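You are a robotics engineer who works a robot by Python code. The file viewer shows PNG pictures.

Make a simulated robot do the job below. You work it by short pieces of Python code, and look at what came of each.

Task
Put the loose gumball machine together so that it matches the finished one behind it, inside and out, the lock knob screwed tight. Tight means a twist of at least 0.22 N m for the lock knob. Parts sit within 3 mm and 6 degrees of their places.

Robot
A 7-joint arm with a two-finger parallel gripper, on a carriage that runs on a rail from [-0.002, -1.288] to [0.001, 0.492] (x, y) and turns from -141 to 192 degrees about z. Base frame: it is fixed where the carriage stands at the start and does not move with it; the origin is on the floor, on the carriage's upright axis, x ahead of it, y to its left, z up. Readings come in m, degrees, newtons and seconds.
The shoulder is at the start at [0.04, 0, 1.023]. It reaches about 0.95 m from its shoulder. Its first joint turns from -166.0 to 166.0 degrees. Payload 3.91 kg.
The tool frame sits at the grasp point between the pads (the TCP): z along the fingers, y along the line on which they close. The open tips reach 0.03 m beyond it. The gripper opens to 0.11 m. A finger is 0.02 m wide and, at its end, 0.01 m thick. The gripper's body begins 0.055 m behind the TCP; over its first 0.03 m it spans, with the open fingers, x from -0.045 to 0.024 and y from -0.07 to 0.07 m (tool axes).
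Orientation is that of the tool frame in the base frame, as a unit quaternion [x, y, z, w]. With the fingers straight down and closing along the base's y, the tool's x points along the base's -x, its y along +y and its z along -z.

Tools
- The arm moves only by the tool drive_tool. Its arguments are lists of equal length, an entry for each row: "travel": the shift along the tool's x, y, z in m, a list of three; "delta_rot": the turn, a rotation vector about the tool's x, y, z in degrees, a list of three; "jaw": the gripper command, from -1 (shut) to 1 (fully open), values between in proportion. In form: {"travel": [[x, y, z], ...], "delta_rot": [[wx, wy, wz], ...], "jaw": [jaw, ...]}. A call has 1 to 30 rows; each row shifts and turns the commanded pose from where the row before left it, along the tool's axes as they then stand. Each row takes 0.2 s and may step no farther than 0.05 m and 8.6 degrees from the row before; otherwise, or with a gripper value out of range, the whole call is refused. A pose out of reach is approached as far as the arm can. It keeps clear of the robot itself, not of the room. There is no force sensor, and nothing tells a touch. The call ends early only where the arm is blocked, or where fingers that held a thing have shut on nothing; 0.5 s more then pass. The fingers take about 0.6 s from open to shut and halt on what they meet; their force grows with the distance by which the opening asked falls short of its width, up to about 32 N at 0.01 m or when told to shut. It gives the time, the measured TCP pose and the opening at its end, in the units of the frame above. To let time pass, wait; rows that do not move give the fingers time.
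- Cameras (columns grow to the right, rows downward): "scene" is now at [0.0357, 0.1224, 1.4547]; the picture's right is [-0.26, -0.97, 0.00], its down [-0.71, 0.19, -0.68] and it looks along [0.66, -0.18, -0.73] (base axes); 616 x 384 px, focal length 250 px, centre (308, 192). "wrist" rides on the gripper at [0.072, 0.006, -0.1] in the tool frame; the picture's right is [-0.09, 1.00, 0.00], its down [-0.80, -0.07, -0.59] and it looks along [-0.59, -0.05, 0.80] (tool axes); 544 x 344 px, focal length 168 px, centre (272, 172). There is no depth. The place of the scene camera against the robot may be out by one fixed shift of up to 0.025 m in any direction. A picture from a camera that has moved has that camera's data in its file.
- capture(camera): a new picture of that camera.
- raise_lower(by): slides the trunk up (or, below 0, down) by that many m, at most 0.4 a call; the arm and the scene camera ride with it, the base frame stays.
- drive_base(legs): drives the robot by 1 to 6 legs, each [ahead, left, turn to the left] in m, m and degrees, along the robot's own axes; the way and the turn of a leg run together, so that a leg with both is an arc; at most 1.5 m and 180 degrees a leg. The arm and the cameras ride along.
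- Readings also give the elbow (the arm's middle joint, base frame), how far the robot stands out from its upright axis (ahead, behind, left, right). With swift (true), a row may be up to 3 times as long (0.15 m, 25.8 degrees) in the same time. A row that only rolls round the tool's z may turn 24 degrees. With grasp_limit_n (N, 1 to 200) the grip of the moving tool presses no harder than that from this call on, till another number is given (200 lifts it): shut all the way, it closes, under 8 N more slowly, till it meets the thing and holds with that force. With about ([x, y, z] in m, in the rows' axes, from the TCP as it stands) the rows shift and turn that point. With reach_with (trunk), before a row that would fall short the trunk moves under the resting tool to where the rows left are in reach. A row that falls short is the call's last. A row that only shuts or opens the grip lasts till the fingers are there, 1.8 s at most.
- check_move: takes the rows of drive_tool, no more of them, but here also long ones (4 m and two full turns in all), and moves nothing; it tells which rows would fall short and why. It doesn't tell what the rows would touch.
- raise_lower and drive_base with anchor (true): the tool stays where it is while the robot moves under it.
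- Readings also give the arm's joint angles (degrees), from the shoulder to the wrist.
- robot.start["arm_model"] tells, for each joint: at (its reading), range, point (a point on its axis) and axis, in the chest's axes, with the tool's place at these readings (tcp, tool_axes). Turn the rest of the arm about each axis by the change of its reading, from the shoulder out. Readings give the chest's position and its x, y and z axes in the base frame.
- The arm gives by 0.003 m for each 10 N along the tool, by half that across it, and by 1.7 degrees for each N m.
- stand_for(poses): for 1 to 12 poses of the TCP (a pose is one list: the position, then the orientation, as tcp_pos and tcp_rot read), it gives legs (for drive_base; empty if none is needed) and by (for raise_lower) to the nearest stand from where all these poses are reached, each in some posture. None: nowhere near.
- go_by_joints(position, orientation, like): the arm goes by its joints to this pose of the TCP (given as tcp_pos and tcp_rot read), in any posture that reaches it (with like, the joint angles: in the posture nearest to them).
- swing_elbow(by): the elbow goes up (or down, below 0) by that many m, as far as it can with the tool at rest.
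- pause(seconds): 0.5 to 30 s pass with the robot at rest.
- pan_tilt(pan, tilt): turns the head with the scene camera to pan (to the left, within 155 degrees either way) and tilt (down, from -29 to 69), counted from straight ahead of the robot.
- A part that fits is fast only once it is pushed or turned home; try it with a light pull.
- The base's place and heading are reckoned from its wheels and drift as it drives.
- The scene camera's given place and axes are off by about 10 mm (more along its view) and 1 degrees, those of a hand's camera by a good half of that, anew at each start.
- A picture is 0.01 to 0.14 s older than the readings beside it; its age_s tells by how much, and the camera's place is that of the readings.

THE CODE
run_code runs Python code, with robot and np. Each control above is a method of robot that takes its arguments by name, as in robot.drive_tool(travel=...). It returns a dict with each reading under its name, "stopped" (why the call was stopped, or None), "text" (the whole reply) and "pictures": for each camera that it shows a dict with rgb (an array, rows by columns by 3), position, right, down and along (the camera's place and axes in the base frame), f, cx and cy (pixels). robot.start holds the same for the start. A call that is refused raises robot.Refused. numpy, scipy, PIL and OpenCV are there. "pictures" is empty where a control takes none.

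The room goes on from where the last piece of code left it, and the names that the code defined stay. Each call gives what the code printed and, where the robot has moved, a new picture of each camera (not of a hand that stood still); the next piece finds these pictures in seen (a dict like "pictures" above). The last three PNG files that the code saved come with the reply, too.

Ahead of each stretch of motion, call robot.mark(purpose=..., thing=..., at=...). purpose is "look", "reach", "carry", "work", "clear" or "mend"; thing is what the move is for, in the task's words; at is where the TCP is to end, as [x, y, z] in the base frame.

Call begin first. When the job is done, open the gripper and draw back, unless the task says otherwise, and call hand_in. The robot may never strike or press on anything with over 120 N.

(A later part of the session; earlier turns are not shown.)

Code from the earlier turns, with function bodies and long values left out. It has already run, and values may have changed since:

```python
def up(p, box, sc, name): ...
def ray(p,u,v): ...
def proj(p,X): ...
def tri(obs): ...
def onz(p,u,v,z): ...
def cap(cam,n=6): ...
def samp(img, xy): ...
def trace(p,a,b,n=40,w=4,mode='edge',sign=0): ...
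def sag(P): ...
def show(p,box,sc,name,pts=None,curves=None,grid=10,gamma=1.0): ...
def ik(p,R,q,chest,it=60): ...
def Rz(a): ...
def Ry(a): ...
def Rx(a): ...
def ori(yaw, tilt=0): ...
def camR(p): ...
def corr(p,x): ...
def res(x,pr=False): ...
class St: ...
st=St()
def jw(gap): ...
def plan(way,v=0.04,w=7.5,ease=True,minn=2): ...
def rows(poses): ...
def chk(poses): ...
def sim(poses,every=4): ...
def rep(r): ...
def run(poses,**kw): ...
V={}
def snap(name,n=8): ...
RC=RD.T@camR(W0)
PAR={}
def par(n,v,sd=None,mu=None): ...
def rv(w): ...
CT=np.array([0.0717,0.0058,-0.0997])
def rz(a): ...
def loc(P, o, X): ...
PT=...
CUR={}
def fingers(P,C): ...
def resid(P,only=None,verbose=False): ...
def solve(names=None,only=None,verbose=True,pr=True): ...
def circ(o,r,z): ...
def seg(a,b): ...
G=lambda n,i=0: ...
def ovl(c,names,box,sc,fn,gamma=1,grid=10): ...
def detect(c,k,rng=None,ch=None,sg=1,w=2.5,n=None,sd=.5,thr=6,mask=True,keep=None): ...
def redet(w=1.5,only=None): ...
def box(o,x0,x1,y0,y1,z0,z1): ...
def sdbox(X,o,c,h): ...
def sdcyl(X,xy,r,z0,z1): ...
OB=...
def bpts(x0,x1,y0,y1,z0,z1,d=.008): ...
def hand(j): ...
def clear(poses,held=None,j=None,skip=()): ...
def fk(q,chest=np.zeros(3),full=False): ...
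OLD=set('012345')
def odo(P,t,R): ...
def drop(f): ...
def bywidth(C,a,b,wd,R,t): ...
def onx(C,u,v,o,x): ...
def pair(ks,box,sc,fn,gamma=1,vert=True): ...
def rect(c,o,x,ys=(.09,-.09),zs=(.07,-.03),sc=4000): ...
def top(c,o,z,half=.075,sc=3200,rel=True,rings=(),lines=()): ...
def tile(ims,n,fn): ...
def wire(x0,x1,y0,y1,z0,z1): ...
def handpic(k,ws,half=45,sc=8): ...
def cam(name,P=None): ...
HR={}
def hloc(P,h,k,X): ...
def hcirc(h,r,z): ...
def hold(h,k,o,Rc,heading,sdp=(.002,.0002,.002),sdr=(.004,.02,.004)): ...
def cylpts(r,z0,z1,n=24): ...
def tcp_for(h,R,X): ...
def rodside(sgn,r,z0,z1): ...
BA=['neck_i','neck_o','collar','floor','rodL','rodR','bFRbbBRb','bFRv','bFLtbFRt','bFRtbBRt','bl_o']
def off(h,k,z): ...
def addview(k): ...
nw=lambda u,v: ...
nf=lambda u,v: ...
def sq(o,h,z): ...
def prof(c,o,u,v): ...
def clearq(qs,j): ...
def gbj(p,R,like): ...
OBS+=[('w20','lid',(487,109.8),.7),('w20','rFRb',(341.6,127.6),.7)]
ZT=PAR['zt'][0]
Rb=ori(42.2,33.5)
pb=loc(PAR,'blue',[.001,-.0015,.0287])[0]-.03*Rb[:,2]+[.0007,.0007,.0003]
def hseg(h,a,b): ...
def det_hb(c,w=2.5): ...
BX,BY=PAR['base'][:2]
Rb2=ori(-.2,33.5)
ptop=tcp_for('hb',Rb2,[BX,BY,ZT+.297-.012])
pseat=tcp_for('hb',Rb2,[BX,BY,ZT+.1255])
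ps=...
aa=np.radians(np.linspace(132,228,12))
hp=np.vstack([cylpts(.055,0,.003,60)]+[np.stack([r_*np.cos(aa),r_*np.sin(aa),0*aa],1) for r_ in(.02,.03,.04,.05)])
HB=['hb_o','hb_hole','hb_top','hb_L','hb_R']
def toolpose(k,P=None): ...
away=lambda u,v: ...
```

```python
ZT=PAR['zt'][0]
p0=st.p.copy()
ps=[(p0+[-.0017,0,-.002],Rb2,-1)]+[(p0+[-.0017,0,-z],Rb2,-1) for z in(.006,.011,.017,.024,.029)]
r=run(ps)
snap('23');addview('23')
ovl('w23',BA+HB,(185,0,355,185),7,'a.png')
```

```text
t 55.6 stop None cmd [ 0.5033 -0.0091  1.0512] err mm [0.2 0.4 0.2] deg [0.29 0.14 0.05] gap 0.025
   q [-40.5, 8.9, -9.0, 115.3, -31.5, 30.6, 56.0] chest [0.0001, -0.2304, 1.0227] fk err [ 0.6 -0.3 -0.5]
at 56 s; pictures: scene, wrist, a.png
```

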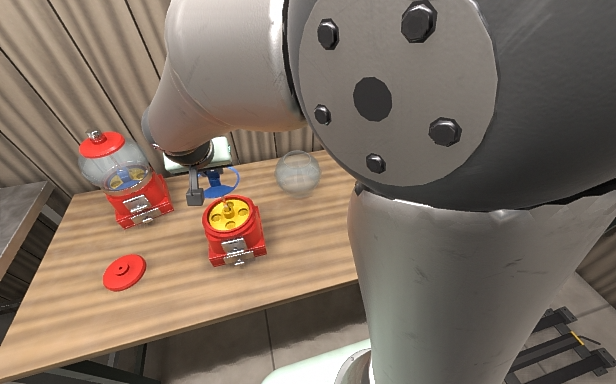

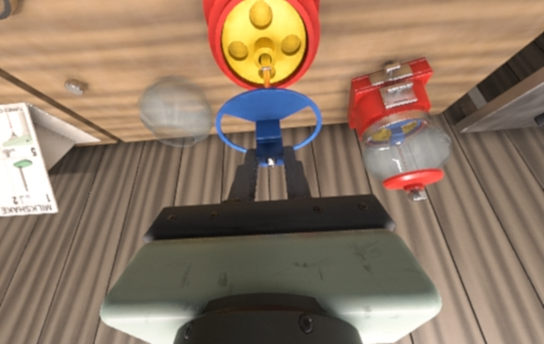

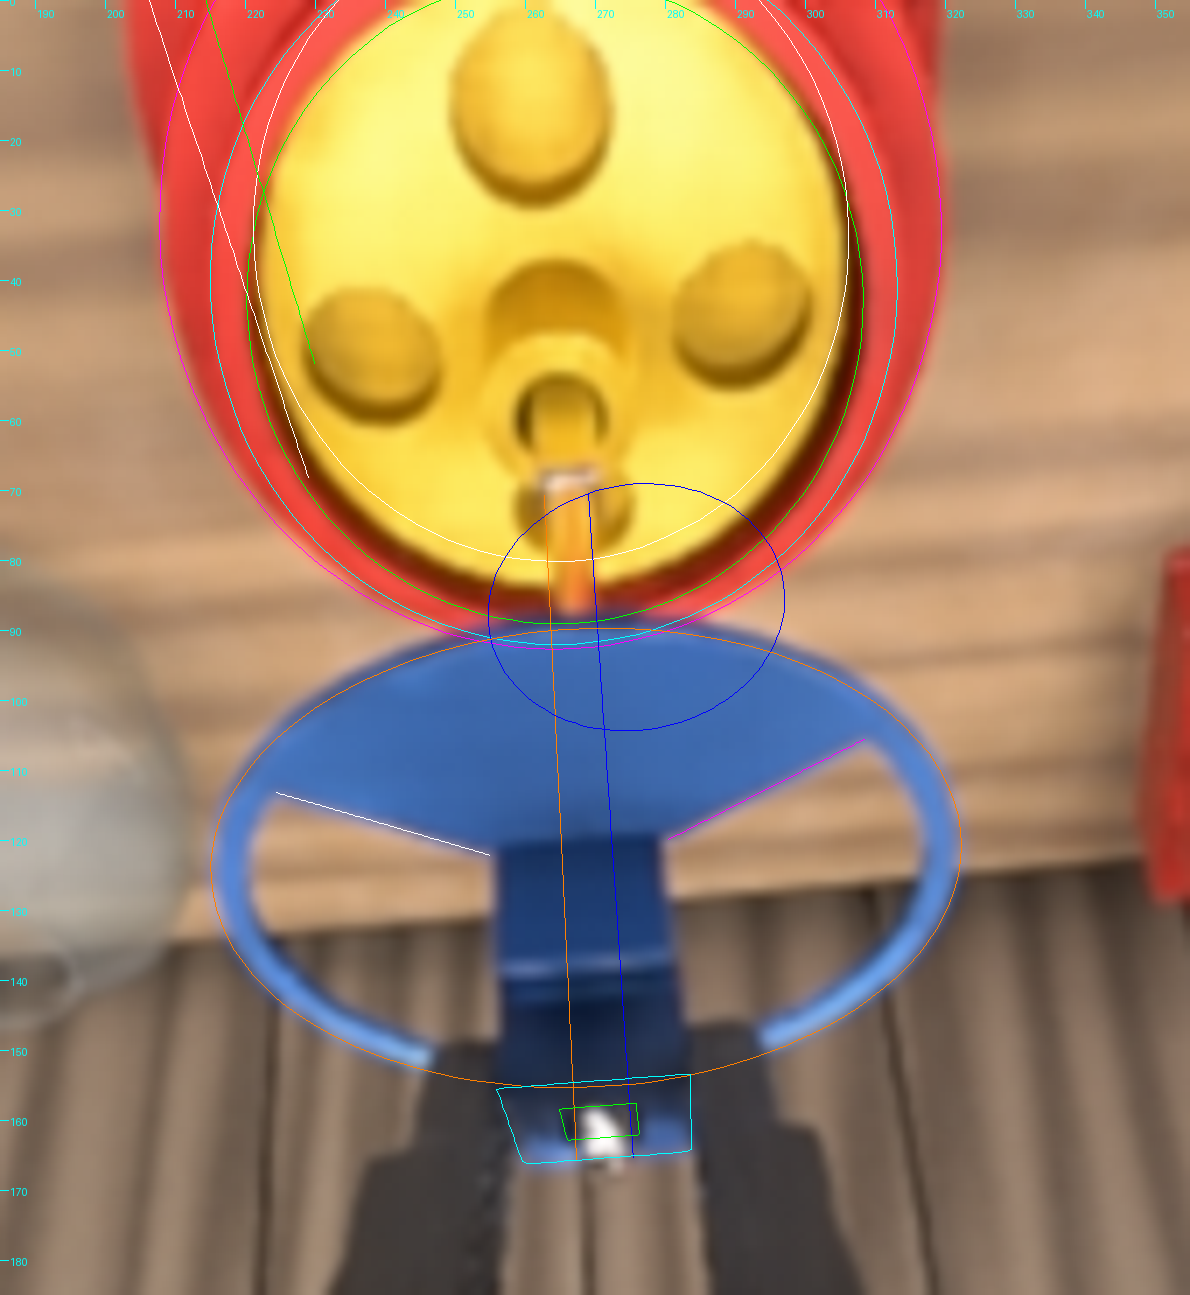

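```python
show(cam('w23'),(250,145,292,180),24,'b.png',grid=5,gamma=.7)
r=run(plan([(st.p+[-.0002,0,-.1035],Rb2,-1)],v=.016))
snap('24');addview('24')
detect('w23','neck_i',[(-110,-40),(40,110)],'R',-1,w=2);detect('w23','collar2',[(-105,-60),(60,105)],'red')
ovl('w24',BA+HB,(185,40,355,205),7,'a.png')
```

```text
t 57.6 stop None cmd [ 0.5031 -0.0091  0.9477] err mm [ 0.   1.3 -0.7] deg [0.29 0.14 0.05] gap 0.025
   q [-47.8, 19.2, -17.5, 121.9, -47.0, 15.8, 75.7] chest [0.0002, -0.2303, 1.0227] fk err [ 0.1  1.5 -0.6]
at 58 s; pictures: scene, wrist, b.png, a.png
```

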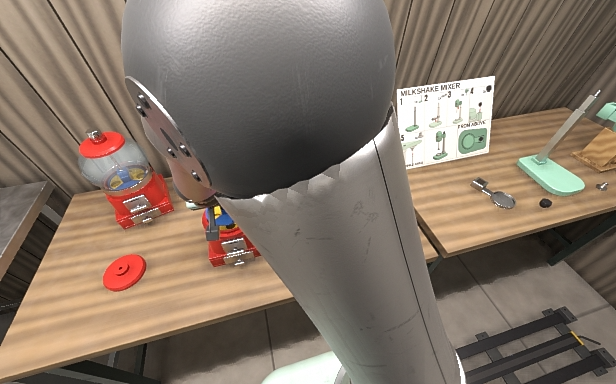

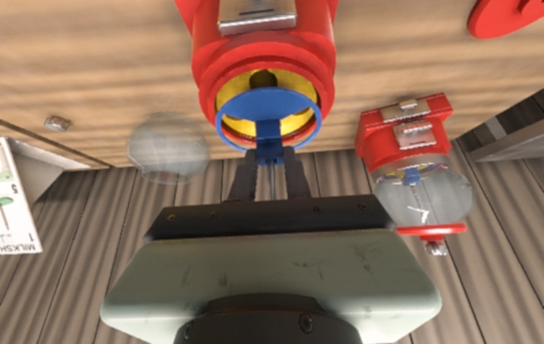

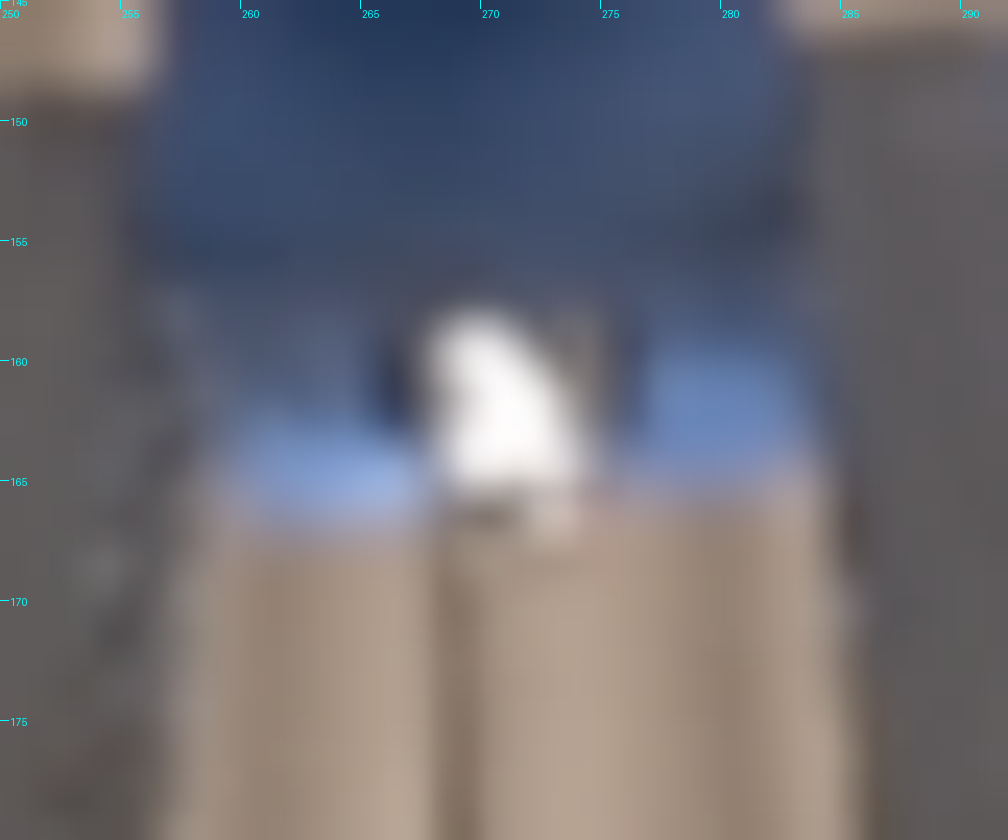

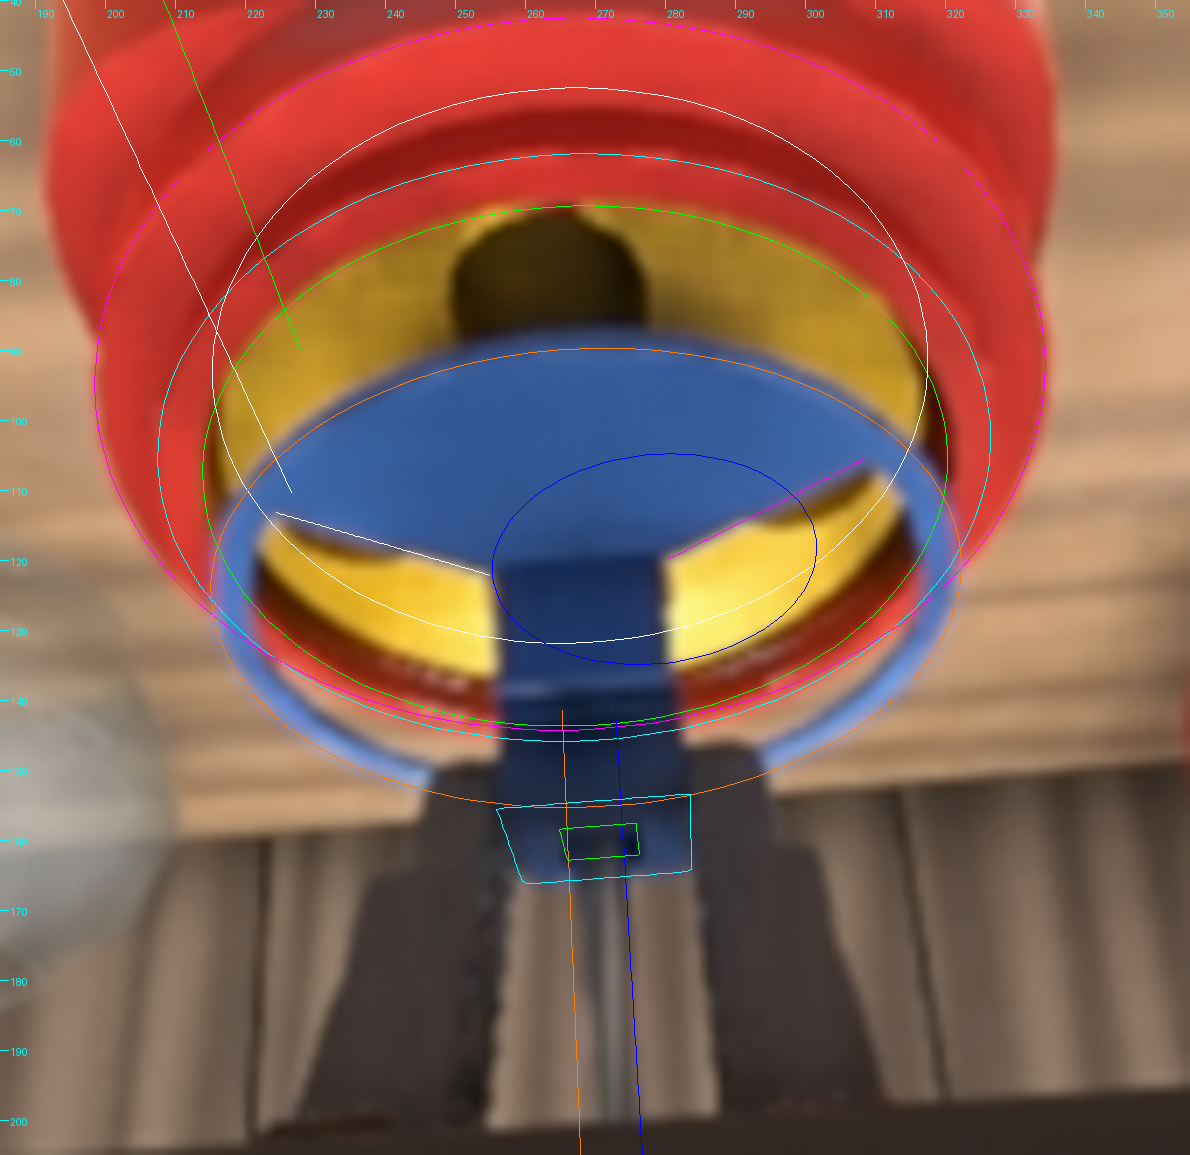

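```python
detect('w24','neck_i',(120,240),'red',-1);detect('w24','neck_o',(115,245),'R',1,w=2);detect('w24','collar2',[(58,85),(-85,-58)],'red',1)
OBS+=[('w23','rod',(271.2,166.7),.7)]
solve(verbose=False,pr=['toff','zt','base','hb','rod','d22','d23','d24'])
resid(PAR,lambda c,k:c[1:] in('23','24'),True);print();off('hb','23',.02);e=off('hb','24',.02)
```

```text
zt [0.7421] +- [0.001]
base [ 0.5201 -0.0091 -0.003 ] +- [0.0003 0.0003 0.0019]
rod [0.2982] +- [0.0007]
hb [ 0.0154 -0.     -0.0545 -0.0025 -0.001  -0.0036] +- [0.0007 0.0001 0.0009 0.0025 0.0041 0.0042]
d22 [ 0.0007 -0.001   0.0003 -0.0006  0.     -0.    ] +- [0.0005 0.0004 0.0005 0.0011 0.0011 0.0012]
toff [-0.0007 -0.0006 -0.0001] +- [0.0006 0.0003 0.0009]
d23 [ 0.0004 -0.0003  0.0002 -0.0006 -0.0003 -0.    ] +- [0.0005 0.0004 0.0004 0.0011 0.0012 0.0012]
d24 [ 0.0006 -0.0004 -0.0004  0.0003 -0.0001 -0.    ] +- [0.0004 0.0003 0.0004 0.0011 0.0012 0.0012]
w23 neck_i 29 m-0.01 s0.13 | w23 collar2 29 m0.02 s0.09 | w24 neck_i 30 m-0.10 s0.40 | w24 neck_o 30 m-0.01 s0.31 | w24 collar2 13 m-0.00 s0.81 | 
part-rod mm [  0.1  -0.7 275. ] axis deg [ 0.01 -0.19] tool-cmd [ 1.6 -0.9  0.4]
part-rod mm [ -0.5   0.2 170.7] axis deg [ 0.07 -0.03] tool-cmd [ 1.2  0.1 -0.3]
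at 58 s; pictures: none, as the robot has not moved
```

```python
p0=st.p.copy()
r=run([(p0+[.0003,-.0001,-z],Rb2,-1) for z in(.003,.0065,.010)])
if r['tcp_pos'][2]-st.p[2]<.002:
    r=run([(p0+[.0003,-.0001,-z],Rb2,-1) for z in(.015,.020,.024,.027,.029)])
snap('25');addview('25')
ovl('w25',BA[:3]+HB,(185,60,355,205),8,'a.png')
```

```text
t 58.7 stop None cmd [ 0.5034 -0.0092  0.9377] err mm [ 0.2  0.8 -0.1] deg [ 0.29 -0.11  0.05] gap 0.025
   q [-49.4, 20.5, -19.6, 122.3, -48.9, 13.9, 78.0] chest [0.0003, -0.2303, 1.0227] fk err [1.2 1.  0.5]
t 59.8 stop None cmd [ 0.5034 -0.0092  0.9187] err mm [ 1.2 -0.1  4.8] deg [ 0.36 -0.22  0.19] gap 0.025
   q [-52.5, 22.8, -23.3, 122.9, -51.4, 11.0, 81.8] chest [-0.0001, -0.2306, 1.0229] fk err [0.9 0.8 4.8]
at 60 s; pictures: scene, wrist, a.png
```

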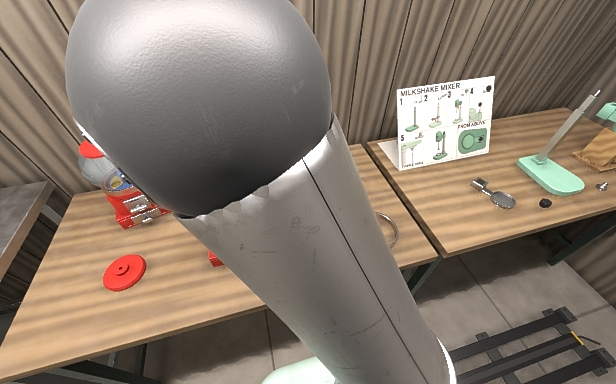

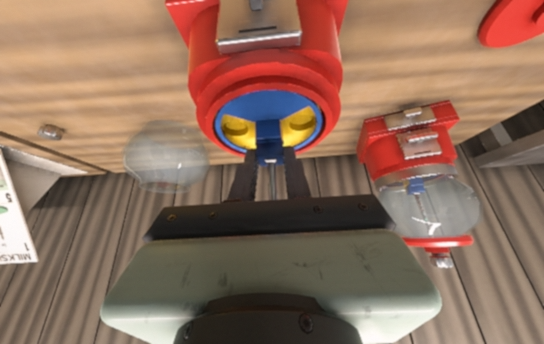

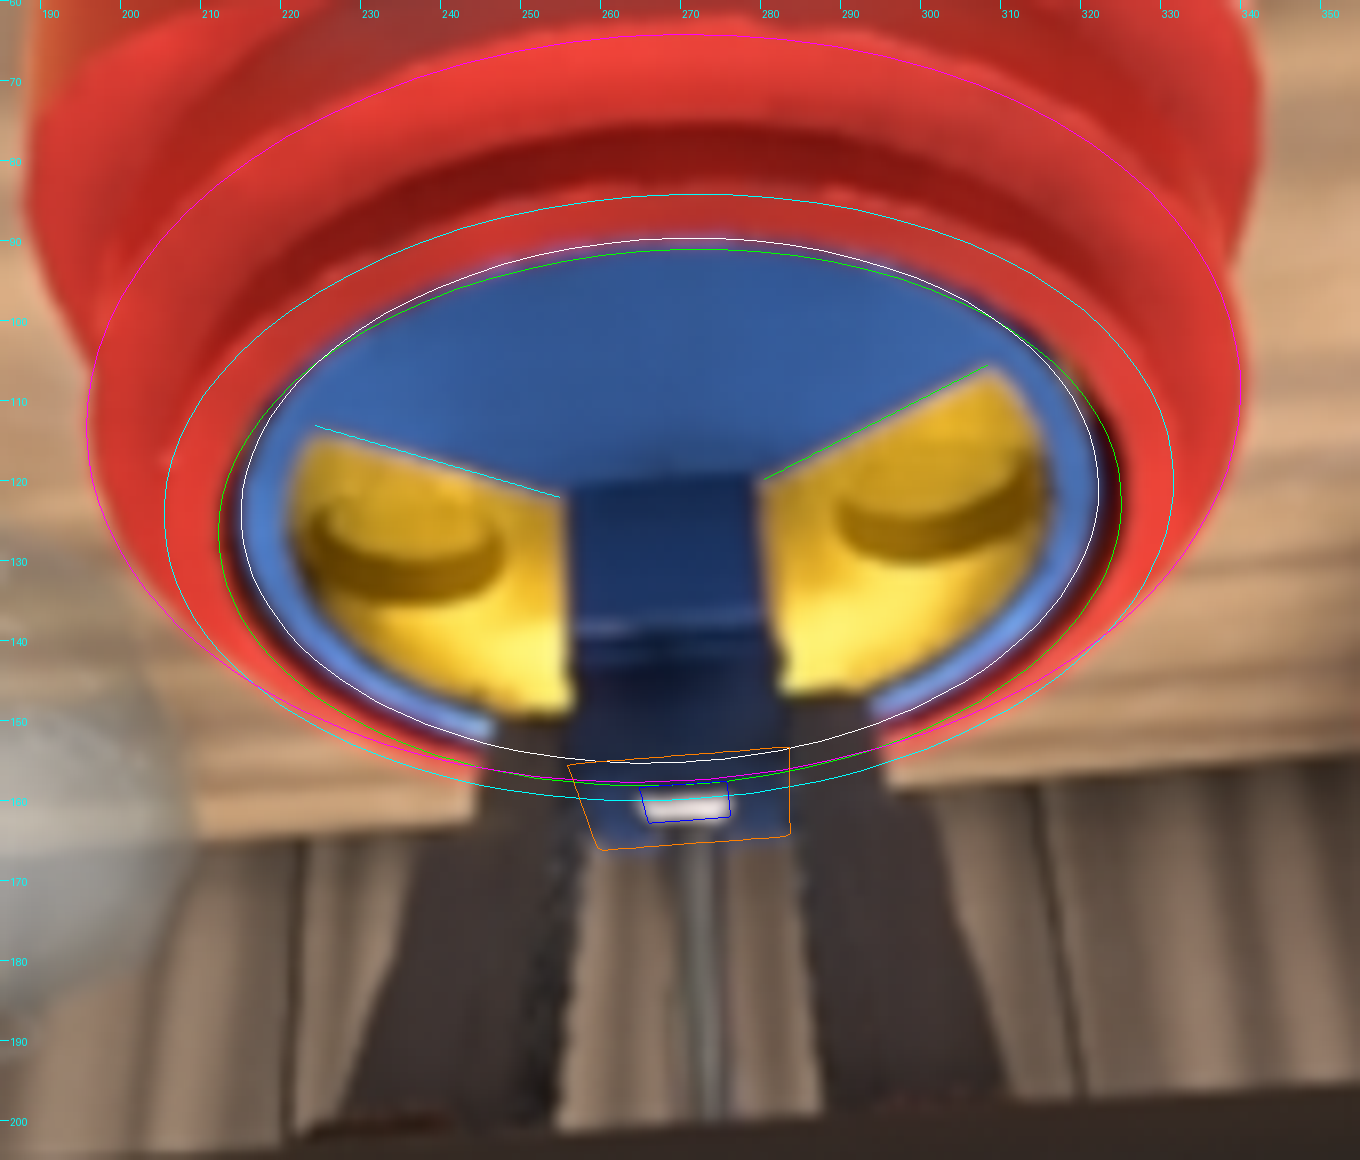

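```python
off('hb','25',.0365)
PT['rFRt']=lambda P:loc(P,'ref',[-P['pl'][0],-P['pl'][0],P['pl'][1]])
CUR['rF']=seg(PT['rFLb'],PT['rFRb']);CUR['rFLv']=seg(PT['rFLb'],PT['rFLt']);CUR['rR']=seg(PT['rFRb'],lambda P:loc(P,'ref',[P['pl'][0],-P['pl'][0],0]))
for c in('w22','w23','w24','w25'):detect(c,'rF',[(.03,.2),(.8,.97)],'red',0,w=3);detect(c,'rFLv',(.15,.85),'red',0,w=3);detect(c,'rR',(.05,.6),'red',0,w=3)
for c in('w15','w20'):detect(c,'rR',(.05,.8),'red',0,w=3)
solve(['ref'],only=lambda c,k:k[0]=='r' and k[1] in 'FR',pr=['ref'])
par('rr',[.0705,.125,.142,.1633,.27,.286,.305])
CUR.update(r_ringb=circ('ref',G('rr',0),G('rr',1)),r_ringt=circ('ref',G('rr',0),G('rr',2)),r_hub=sq('ref',G('blh',0),G('rr',3)),r_lid=circ('ref',lambda P:.052,G('rr',4)),r_lidhub=circ('ref',G('lids',3),G('rr',5)),r_knob=circ('ref',lambda P:.013,G('rr',6)))
RF=['r_ringb','r_ringt','r_hub','r_lid','r_lidhub','r_knob']
ovl('w25',RF,(360,140,490,275),9,'a.png');ovl('w16',RF,(155,140,245,210),12,'b.png')
par('ring',[.4215,-.426,0]);par('rgs',[.0705,.065,.017])
CUR.update(rg_ot=circ('ring',G('rgs',0),G('rgs',2)),rg_it=circ('ring',G('rgs',1),G('rgs',2)),rg_ob=circ('ring',G('rgs',0),lambda P:0),rg_ib=circ('ring',G('rgs',1),lambda P:0))
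RG=['rg_ot','rg_it','rg_ob','rg_ib'];ovl('w13',RG,(0,0,120,90),11,'c.png')
```

```text
part-rod mm [ -0.6   0.  163.5] axis deg [-0.33 -0.15] tool-cmd [ 0.7 -0.   4.9]
w22 rF 10 m0.08 s0.06 | w22 rFLv 3 m0.02 s0.05 | w22 rR 5 m-0.07 s0.28 | w23 rF 10 m0.28 s0.07 | w23 rFLv 4 m0.11 s0.07 | w23 rR 7 m-0.08 s0.23 | w24 rF 10 m0.07 s0.06 | w24 rFLv 4 m-0.03 s0.04 | w24 rR 6 m-0.37 s0.14 | w25 rF 10 m-0.25 s0.09 | w25 rFLv 5 m0.77 s0.10 | w25 rR 6 m-0.12 s0.17 | w15 rR 11 m-0.14 s0.05 | w20 rR 11 m0.06 s0.07 | 
ref [0.7498 0.29   0.2561] +- [0.0002 0.0002 0.0036]
at 60 s; pictures: a.png, b.png, c.png
```

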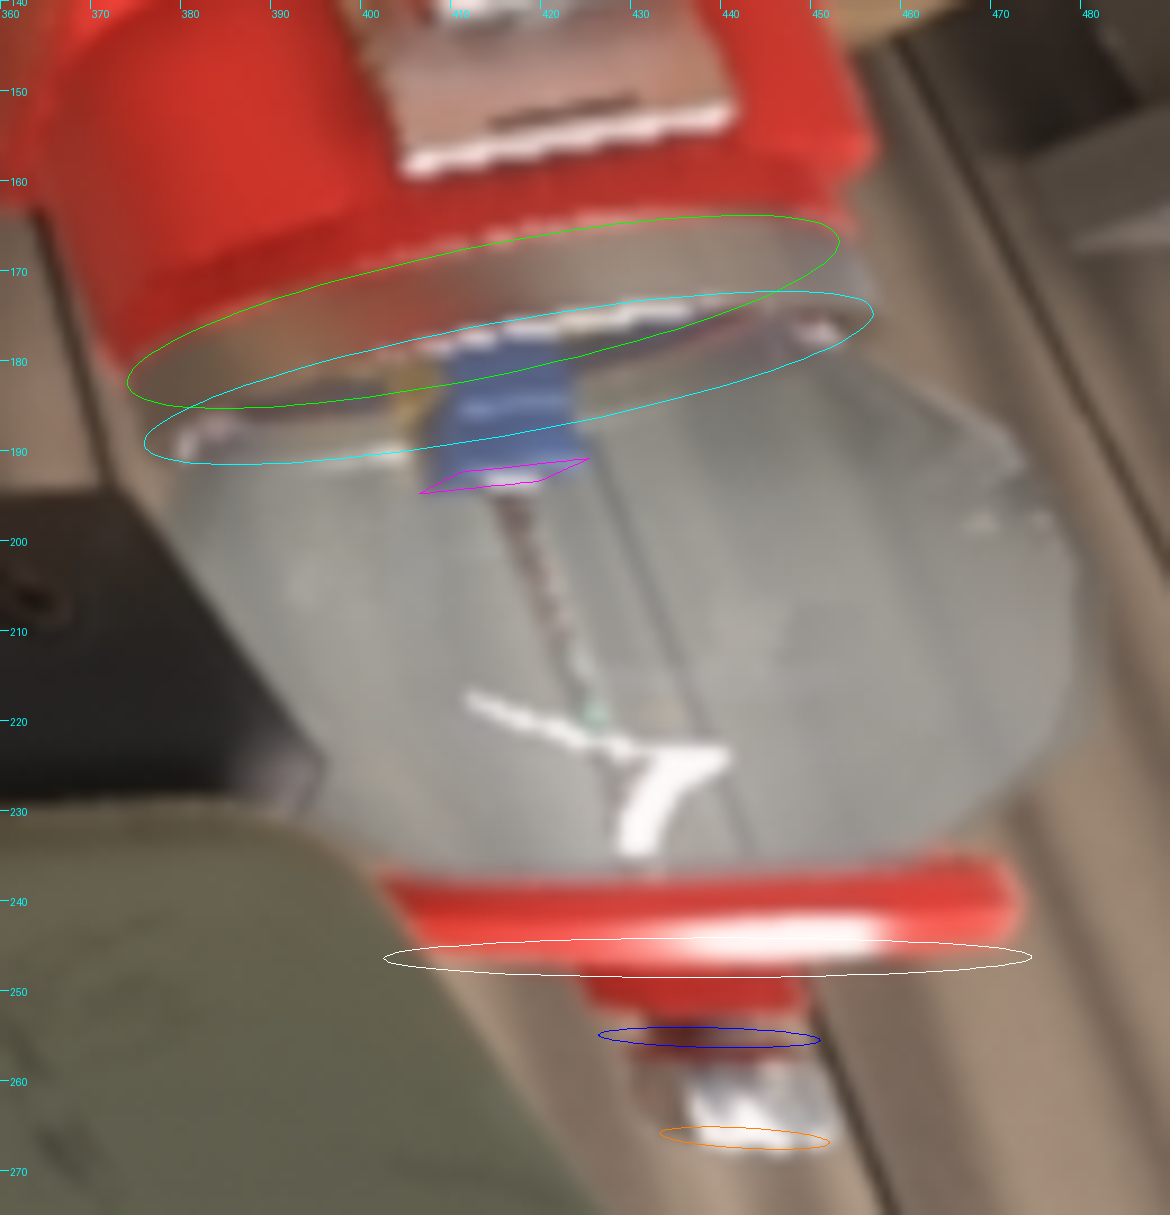

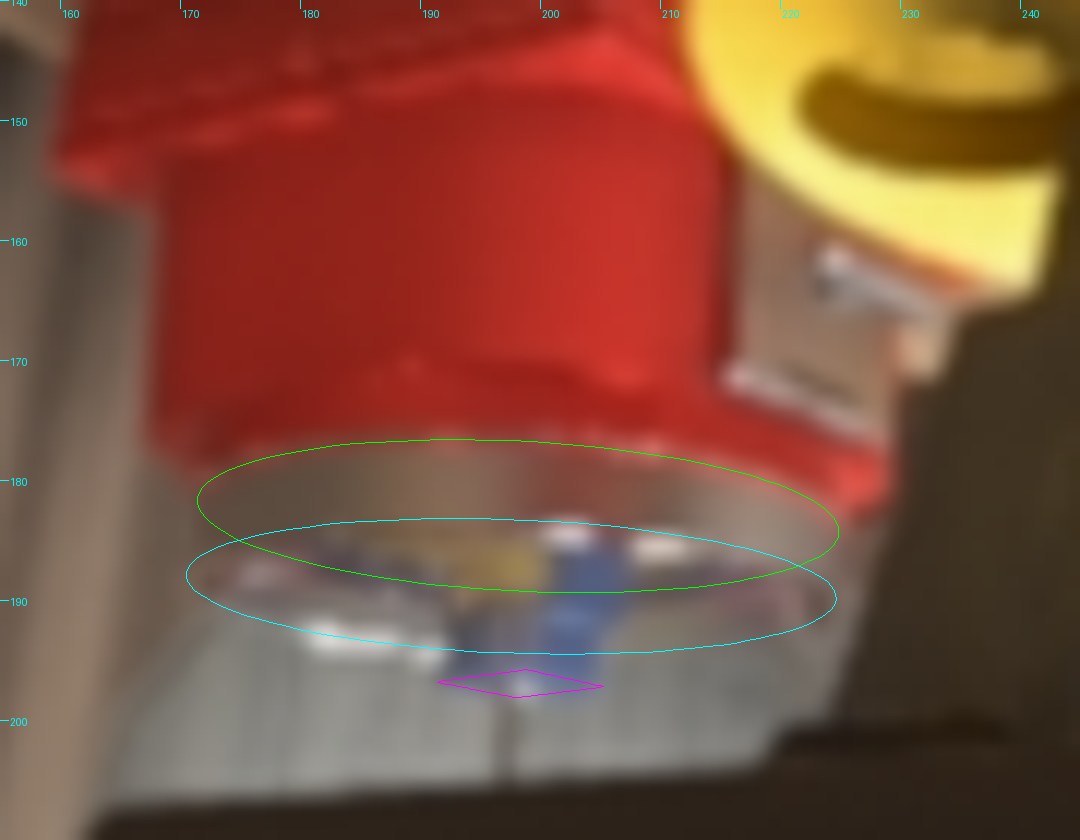

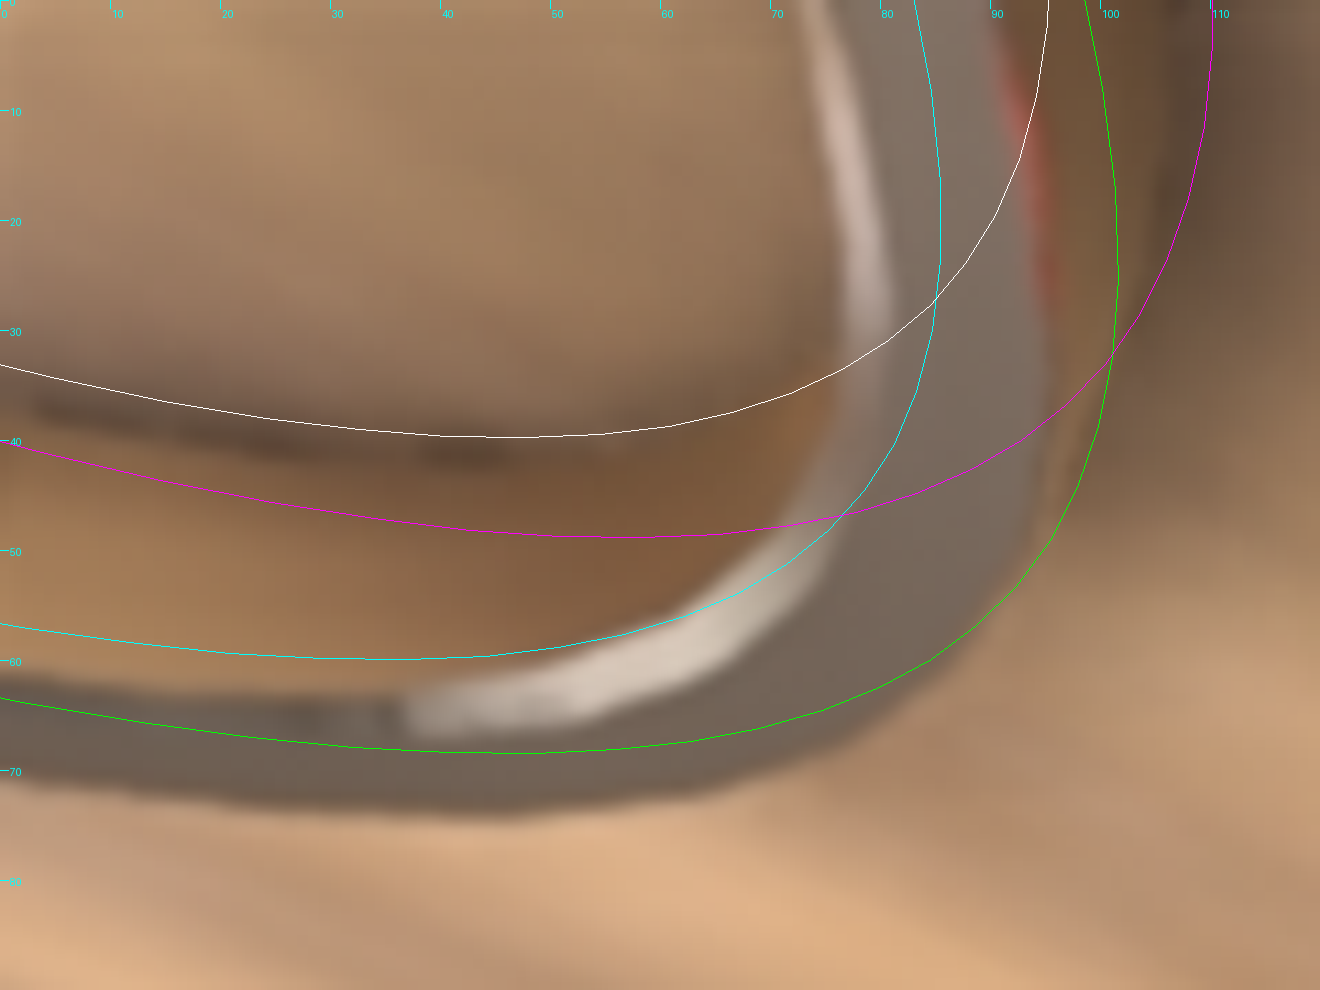

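```python
C=cam('w25');t,R=toolpose('25')
for uv in[(163.5,207.3),(374,194.5),(142.5,238),(395.5,225)]:
    O,d=ray(C,*uv);O=R.T@(O-t);d=R.T@d;print(uv,O+d*(.024-O[0])/d[0],O+d*(-.055-O[2])/d[2])
PAR['rgs'][2]=.02
detect('w13','rg_ot',(40,100),'R',-1,w=4);detect('w13','rg_it',(40,75),'R',1,w=4)
for c in('s0','s6'):
    detect(c,'rg_ot',(-110,40),'R',-1,w=2);detect(c,'rg_ob',(70,200),'R',-1,w=2);detect(c,'rg_it',(70,200),'R',1,w=2)
solve(['ring','rgs'],only=lambda c,k:k[:2]=='rg',pr=False,verbose=False);redet(2,lambda c,k:k[:2]=='rg');solve(['ring','rgs'],only=lambda c,k:k[:2]=='rg',pr=['ring','rgs'])
ovl('w13',RG,(0,0,120,90),8,'a.png');ovl('s6',RG,(345,205,405,260),14,'b.png');ovl('w1',RG,(140,115,200,168),14,'c.png')
```

```text
(163.5, 207.3) [ 0.024  -0.0529 -0.0594] [ 0.0196 -0.0574 -0.055 ]
(374, 194.5) [ 0.024   0.0534 -0.0597] [ 0.0193  0.0568 -0.055 ]
(142.5, 238) [ 0.024  -0.0526 -0.0771] [-0.0073 -0.0846 -0.055 ]
(395.5, 225) [ 0.024   0.0532 -0.0773] [-0.0078  0.0766 -0.055 ]
w13 rg_ot 28 m0.02 s0.20 | w13 rg_it 10 m0.01 s0.17 | s0 rg_ot 16 m0.67 s0.98 | s0 rg_ob 16 m-0.19 s0.17 | s0 rg_it 13 m-0.09 s0.70 | s6 rg_ot 14 m-0.18 s0.99 | s6 rg_ob 16 m-0.18 s0.19 | s6 rg_it 12 m0.02 s0.79 | 
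ring [ 0.4259 -0.4268 -0.0004] +- [0.0004 0.0003 0.05  ]
rgs [0.0706 0.0656 0.0194] +- [0.0003 0.0003 0.0004]
at 60 s; pictures: a.png, b.png, c.png
```

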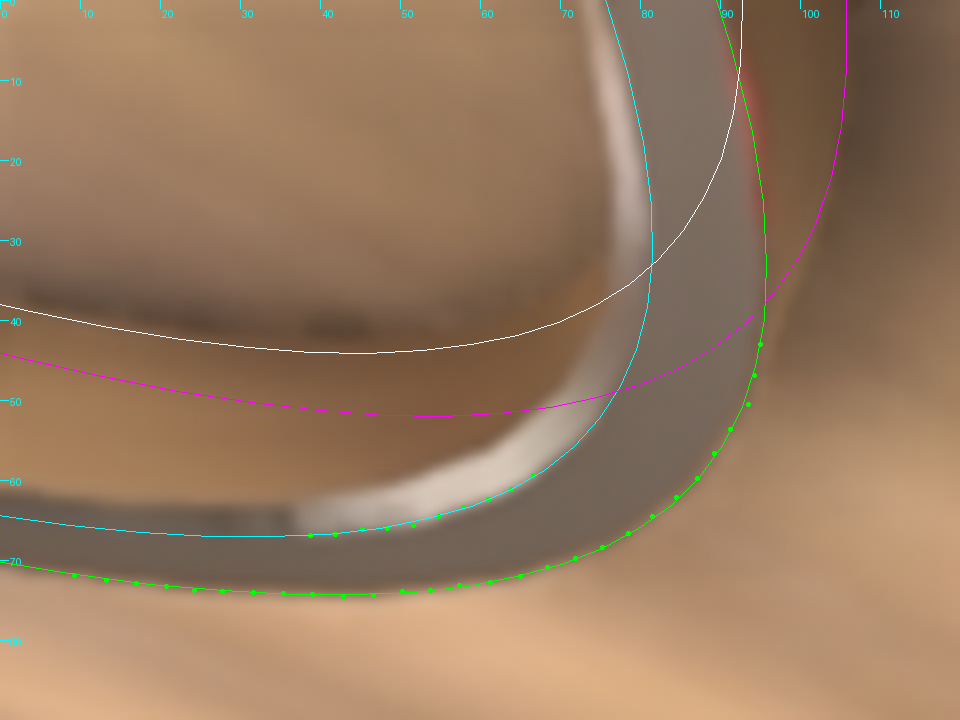

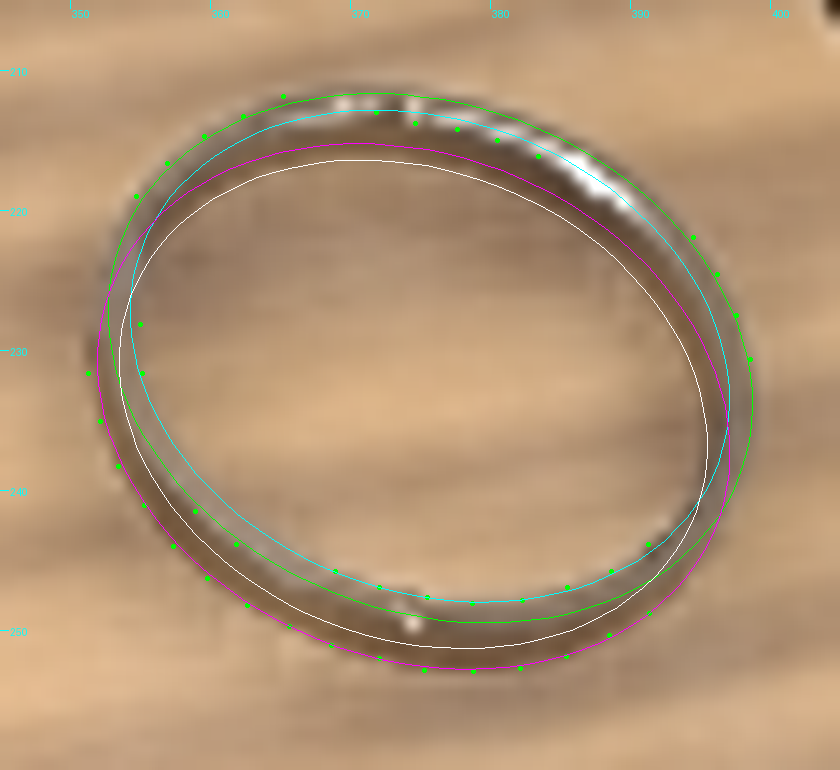

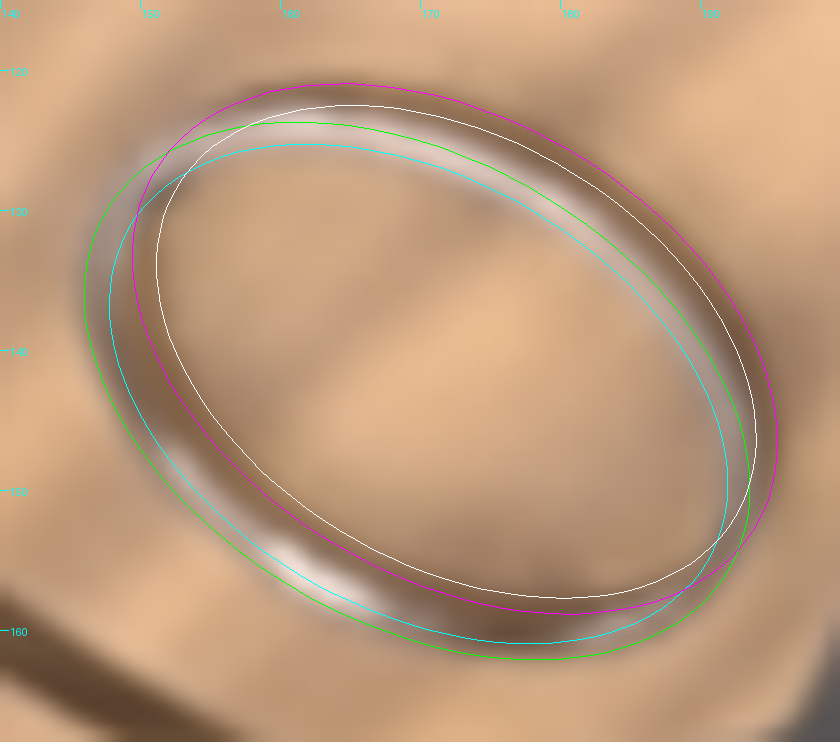

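```python
BODY=np.vstack([bpts(-.024,.024,-.054,.054,-.075,-.057),bpts(-.045,-.024,-.017,.017,-.095,-.055,.005),bpts(-.022,.022,-.053,.053,-.106,-.075),bpts(-.012,.012,-.012,.012,-.032,-.004)@RC.T+CT,bpts(.03,.085,0,.012,-.14,-.12)])
OB['blue']=lambda X:sdbox(X,'base',[-.004,0,.145],[.017,.0125,.0185])
prel=st.p+[.0005,0,.004];J=jw(.046);Rr=ori(0,0)
pr_=loc(PAR,'ring',[0,-.0675,.0095+.03])[0]
ps=[(prel,Rb2,-1),(prel,Rb2,J)]
sv=(st.p,st.R,st.jaw);st.p,st.R,st.jaw=ps[-1]
ps+=plan([((.468,-.012,.955),ori(0,30),J),((.44,-.09,.96),ori(0,18),J),((.427,-.42,.87),ori(0,2),jw(.035)),(pr_+[0,0,.035],Rr,jw(.03))],v=.045)
st.p,st.R,st.jaw=sv
clear(ps[1:]);sim(ps,3);c=chk(ps);print(c)
if 'every' in c:
    robot.mark(purpose='clear',thing='blue cover plate',at=prel.tolist());r=run(ps[:2])
    robot.mark(purpose='reach',thing='chrome ring',at=pr_.tolist());r=run(ps[2:])
    snap('26');addview('26');ovl('w26',RG,(240,30,440,205),7,'a.png');show(cam('s26'),(195,155,280,275),8,'b.png')
```

```text
16 rows; {'body/hand': (25, 0), 'neck/hand': (23, 0), 'rod/hand': (5, 0), 'wheel/hand': (10, 0), 'blue/hand': (10, 1)}
0 [ 0.504 -0.009  0.923] [-52.  23. -23. 123. -51.  12.  81.] e0.000 elb [ 0.16 -0.1   1.36] wr [ 0.39 -0.01  1.09]
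3 [ 0.466 -0.013  0.955] [-44.  14. -11. 125. -41.  20.  70.] e0.000 elb [ 0.14 -0.15  1.38] wr [ 0.37 -0.01  1.13]
6 [ 0.437 -0.135  0.958] [-18.   7.  -2. 131.  -9.  27.  23.] e0.000 elb [ 0.12 -0.21  1.4 ] wr [ 0.38 -0.13  1.15]
9 [ 0.431 -0.259  0.931] [ -1.  10.  -6. 131.   4.  29.  -8.] e0.000 elb [ 0.14 -0.23  1.39] wr [ 0.4  -0.26  1.13]
12 [ 0.428 -0.38   0.887] [ 14.  20.  -9. 125.   9.  31. -30.] e0.000 elb [ 0.2  -0.28  1.37] wr [ 0.41 -0.38  1.09]
15 [ 0.426 -0.481  0.828] [ 25.  33.  -9. 115.  10.  31. -42.] e0.000 elb [ 0.25 -0.34  1.32] wr [ 0.42 -0.48  1.03]
16 [ 0.426 -0.494  0.817] [ 27.  36.  -9. 114.  10.  31. -43.] e0.000 elb [ 0.26 -0.35  1.31] wr [ 0.43 -0.49  1.02]
every row is in reach
t 60.5 stop None cmd [ 0.5039 -0.0092  0.9227] err mm [-0.5  0.1 -0.2] deg [-0.19 -0.22  0.02] gap 0.046
   q [-52.8, 22.9, -23.4, 122.9, -51.4, 11.6, 81.9] chest [0.0002, -0.2305, 1.0225] fk err [-0.4  0.3 -0.4]
t 64.0 stop None cmd [ 0.4258 -0.4943  0.8166] err mm [-0.4  1.4 -1. ] deg [0.23 0.   0.23] gap 0.031
   q [27.8, 35.7, -8.0, 113.8, 9.4, 31.3, -42.7] chest [0.0001, -0.2303, 1.0227] fk err [-0.1  0.5 -1.1]
at 64 s; pictures: scene, wrist, a.png, b.png
```

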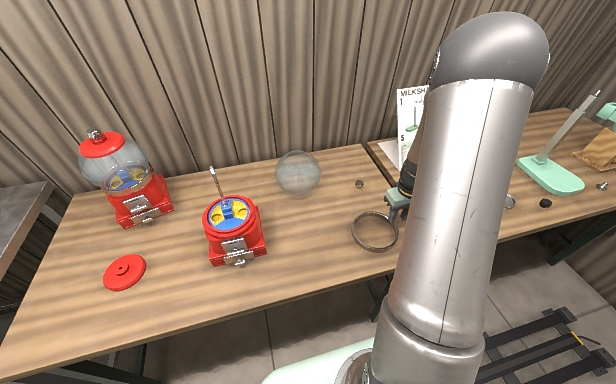

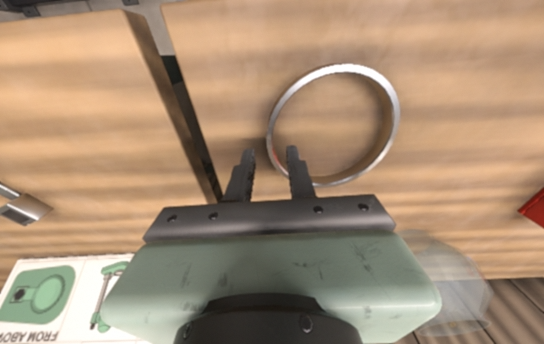

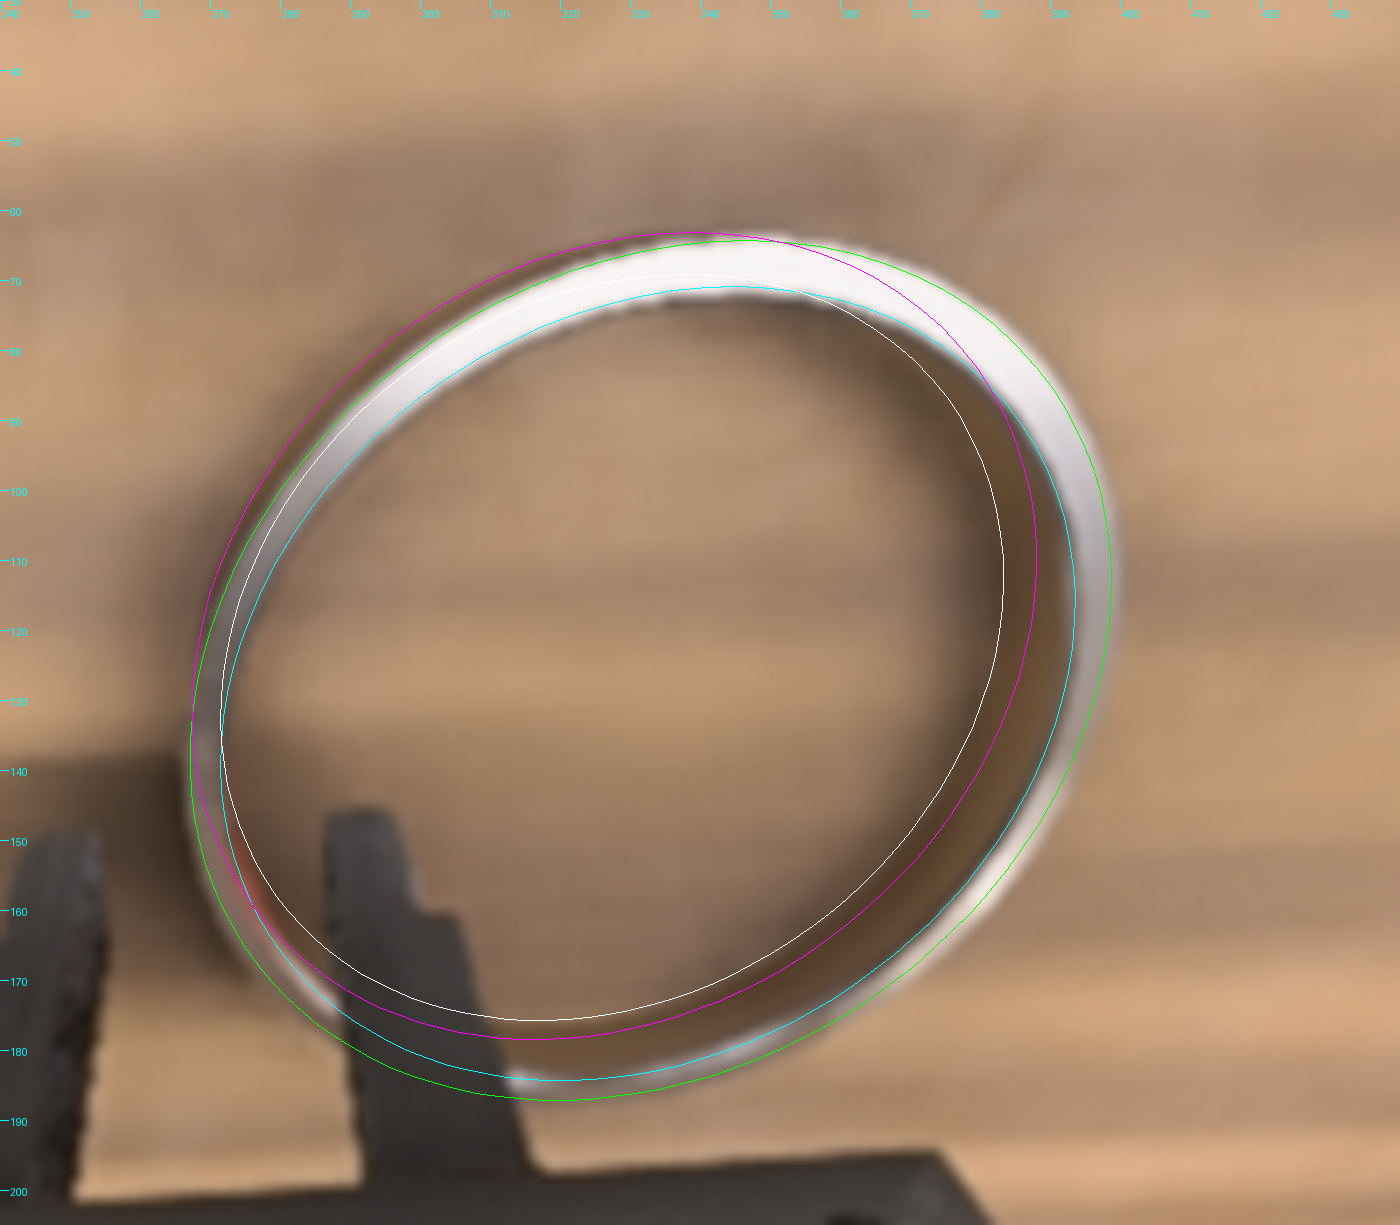

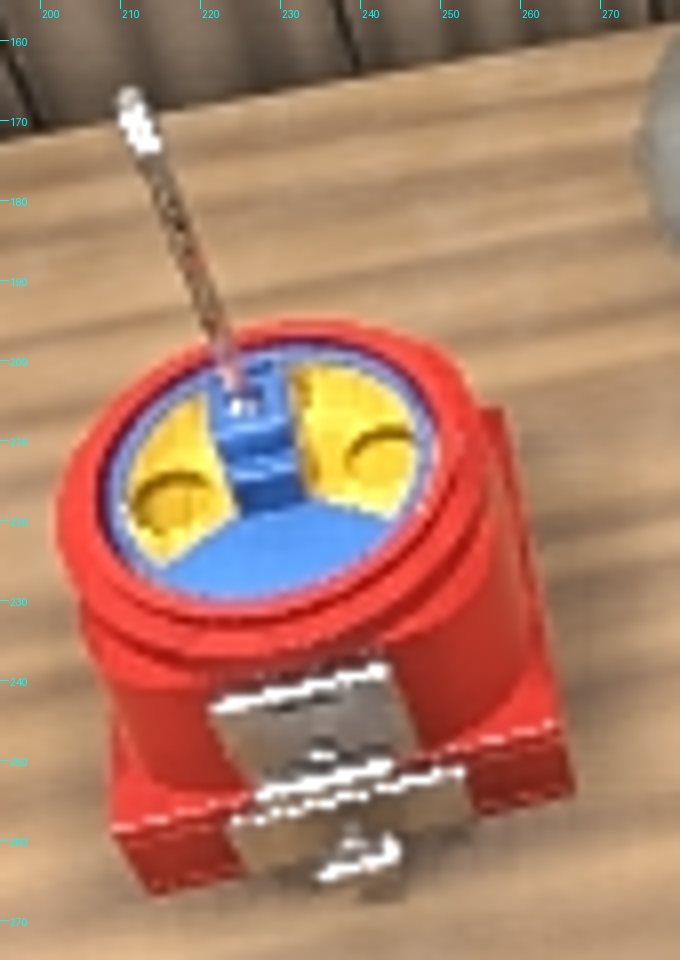

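```python
pg=pr_+[0,-.0005,.0008]
ps=plan([(pg,Rr,jw(.022))],v=.02)+[(pg,Rr,-1)]
r=run(ps,grasp_limit_n=200)
snap('27');addview('27');ovl('w27',RG,(240,50,450,215),7,'a.png')
```

```text
t 65.5 stop None cmd [ 0.4258 -0.4948  0.7824] err mm [-0.4  1.7 -0.6] deg [0.23 0.   0.23] gap 0.0055
   q [28.7, 40.0, -6.9, 113.4, 10.1, 27.4, -43.3] chest [0.0002, -0.2304, 1.0227] fk err [ 0.3  0.5 -1. ]
at 66 s; pictures: scene, wrist, a.png
```

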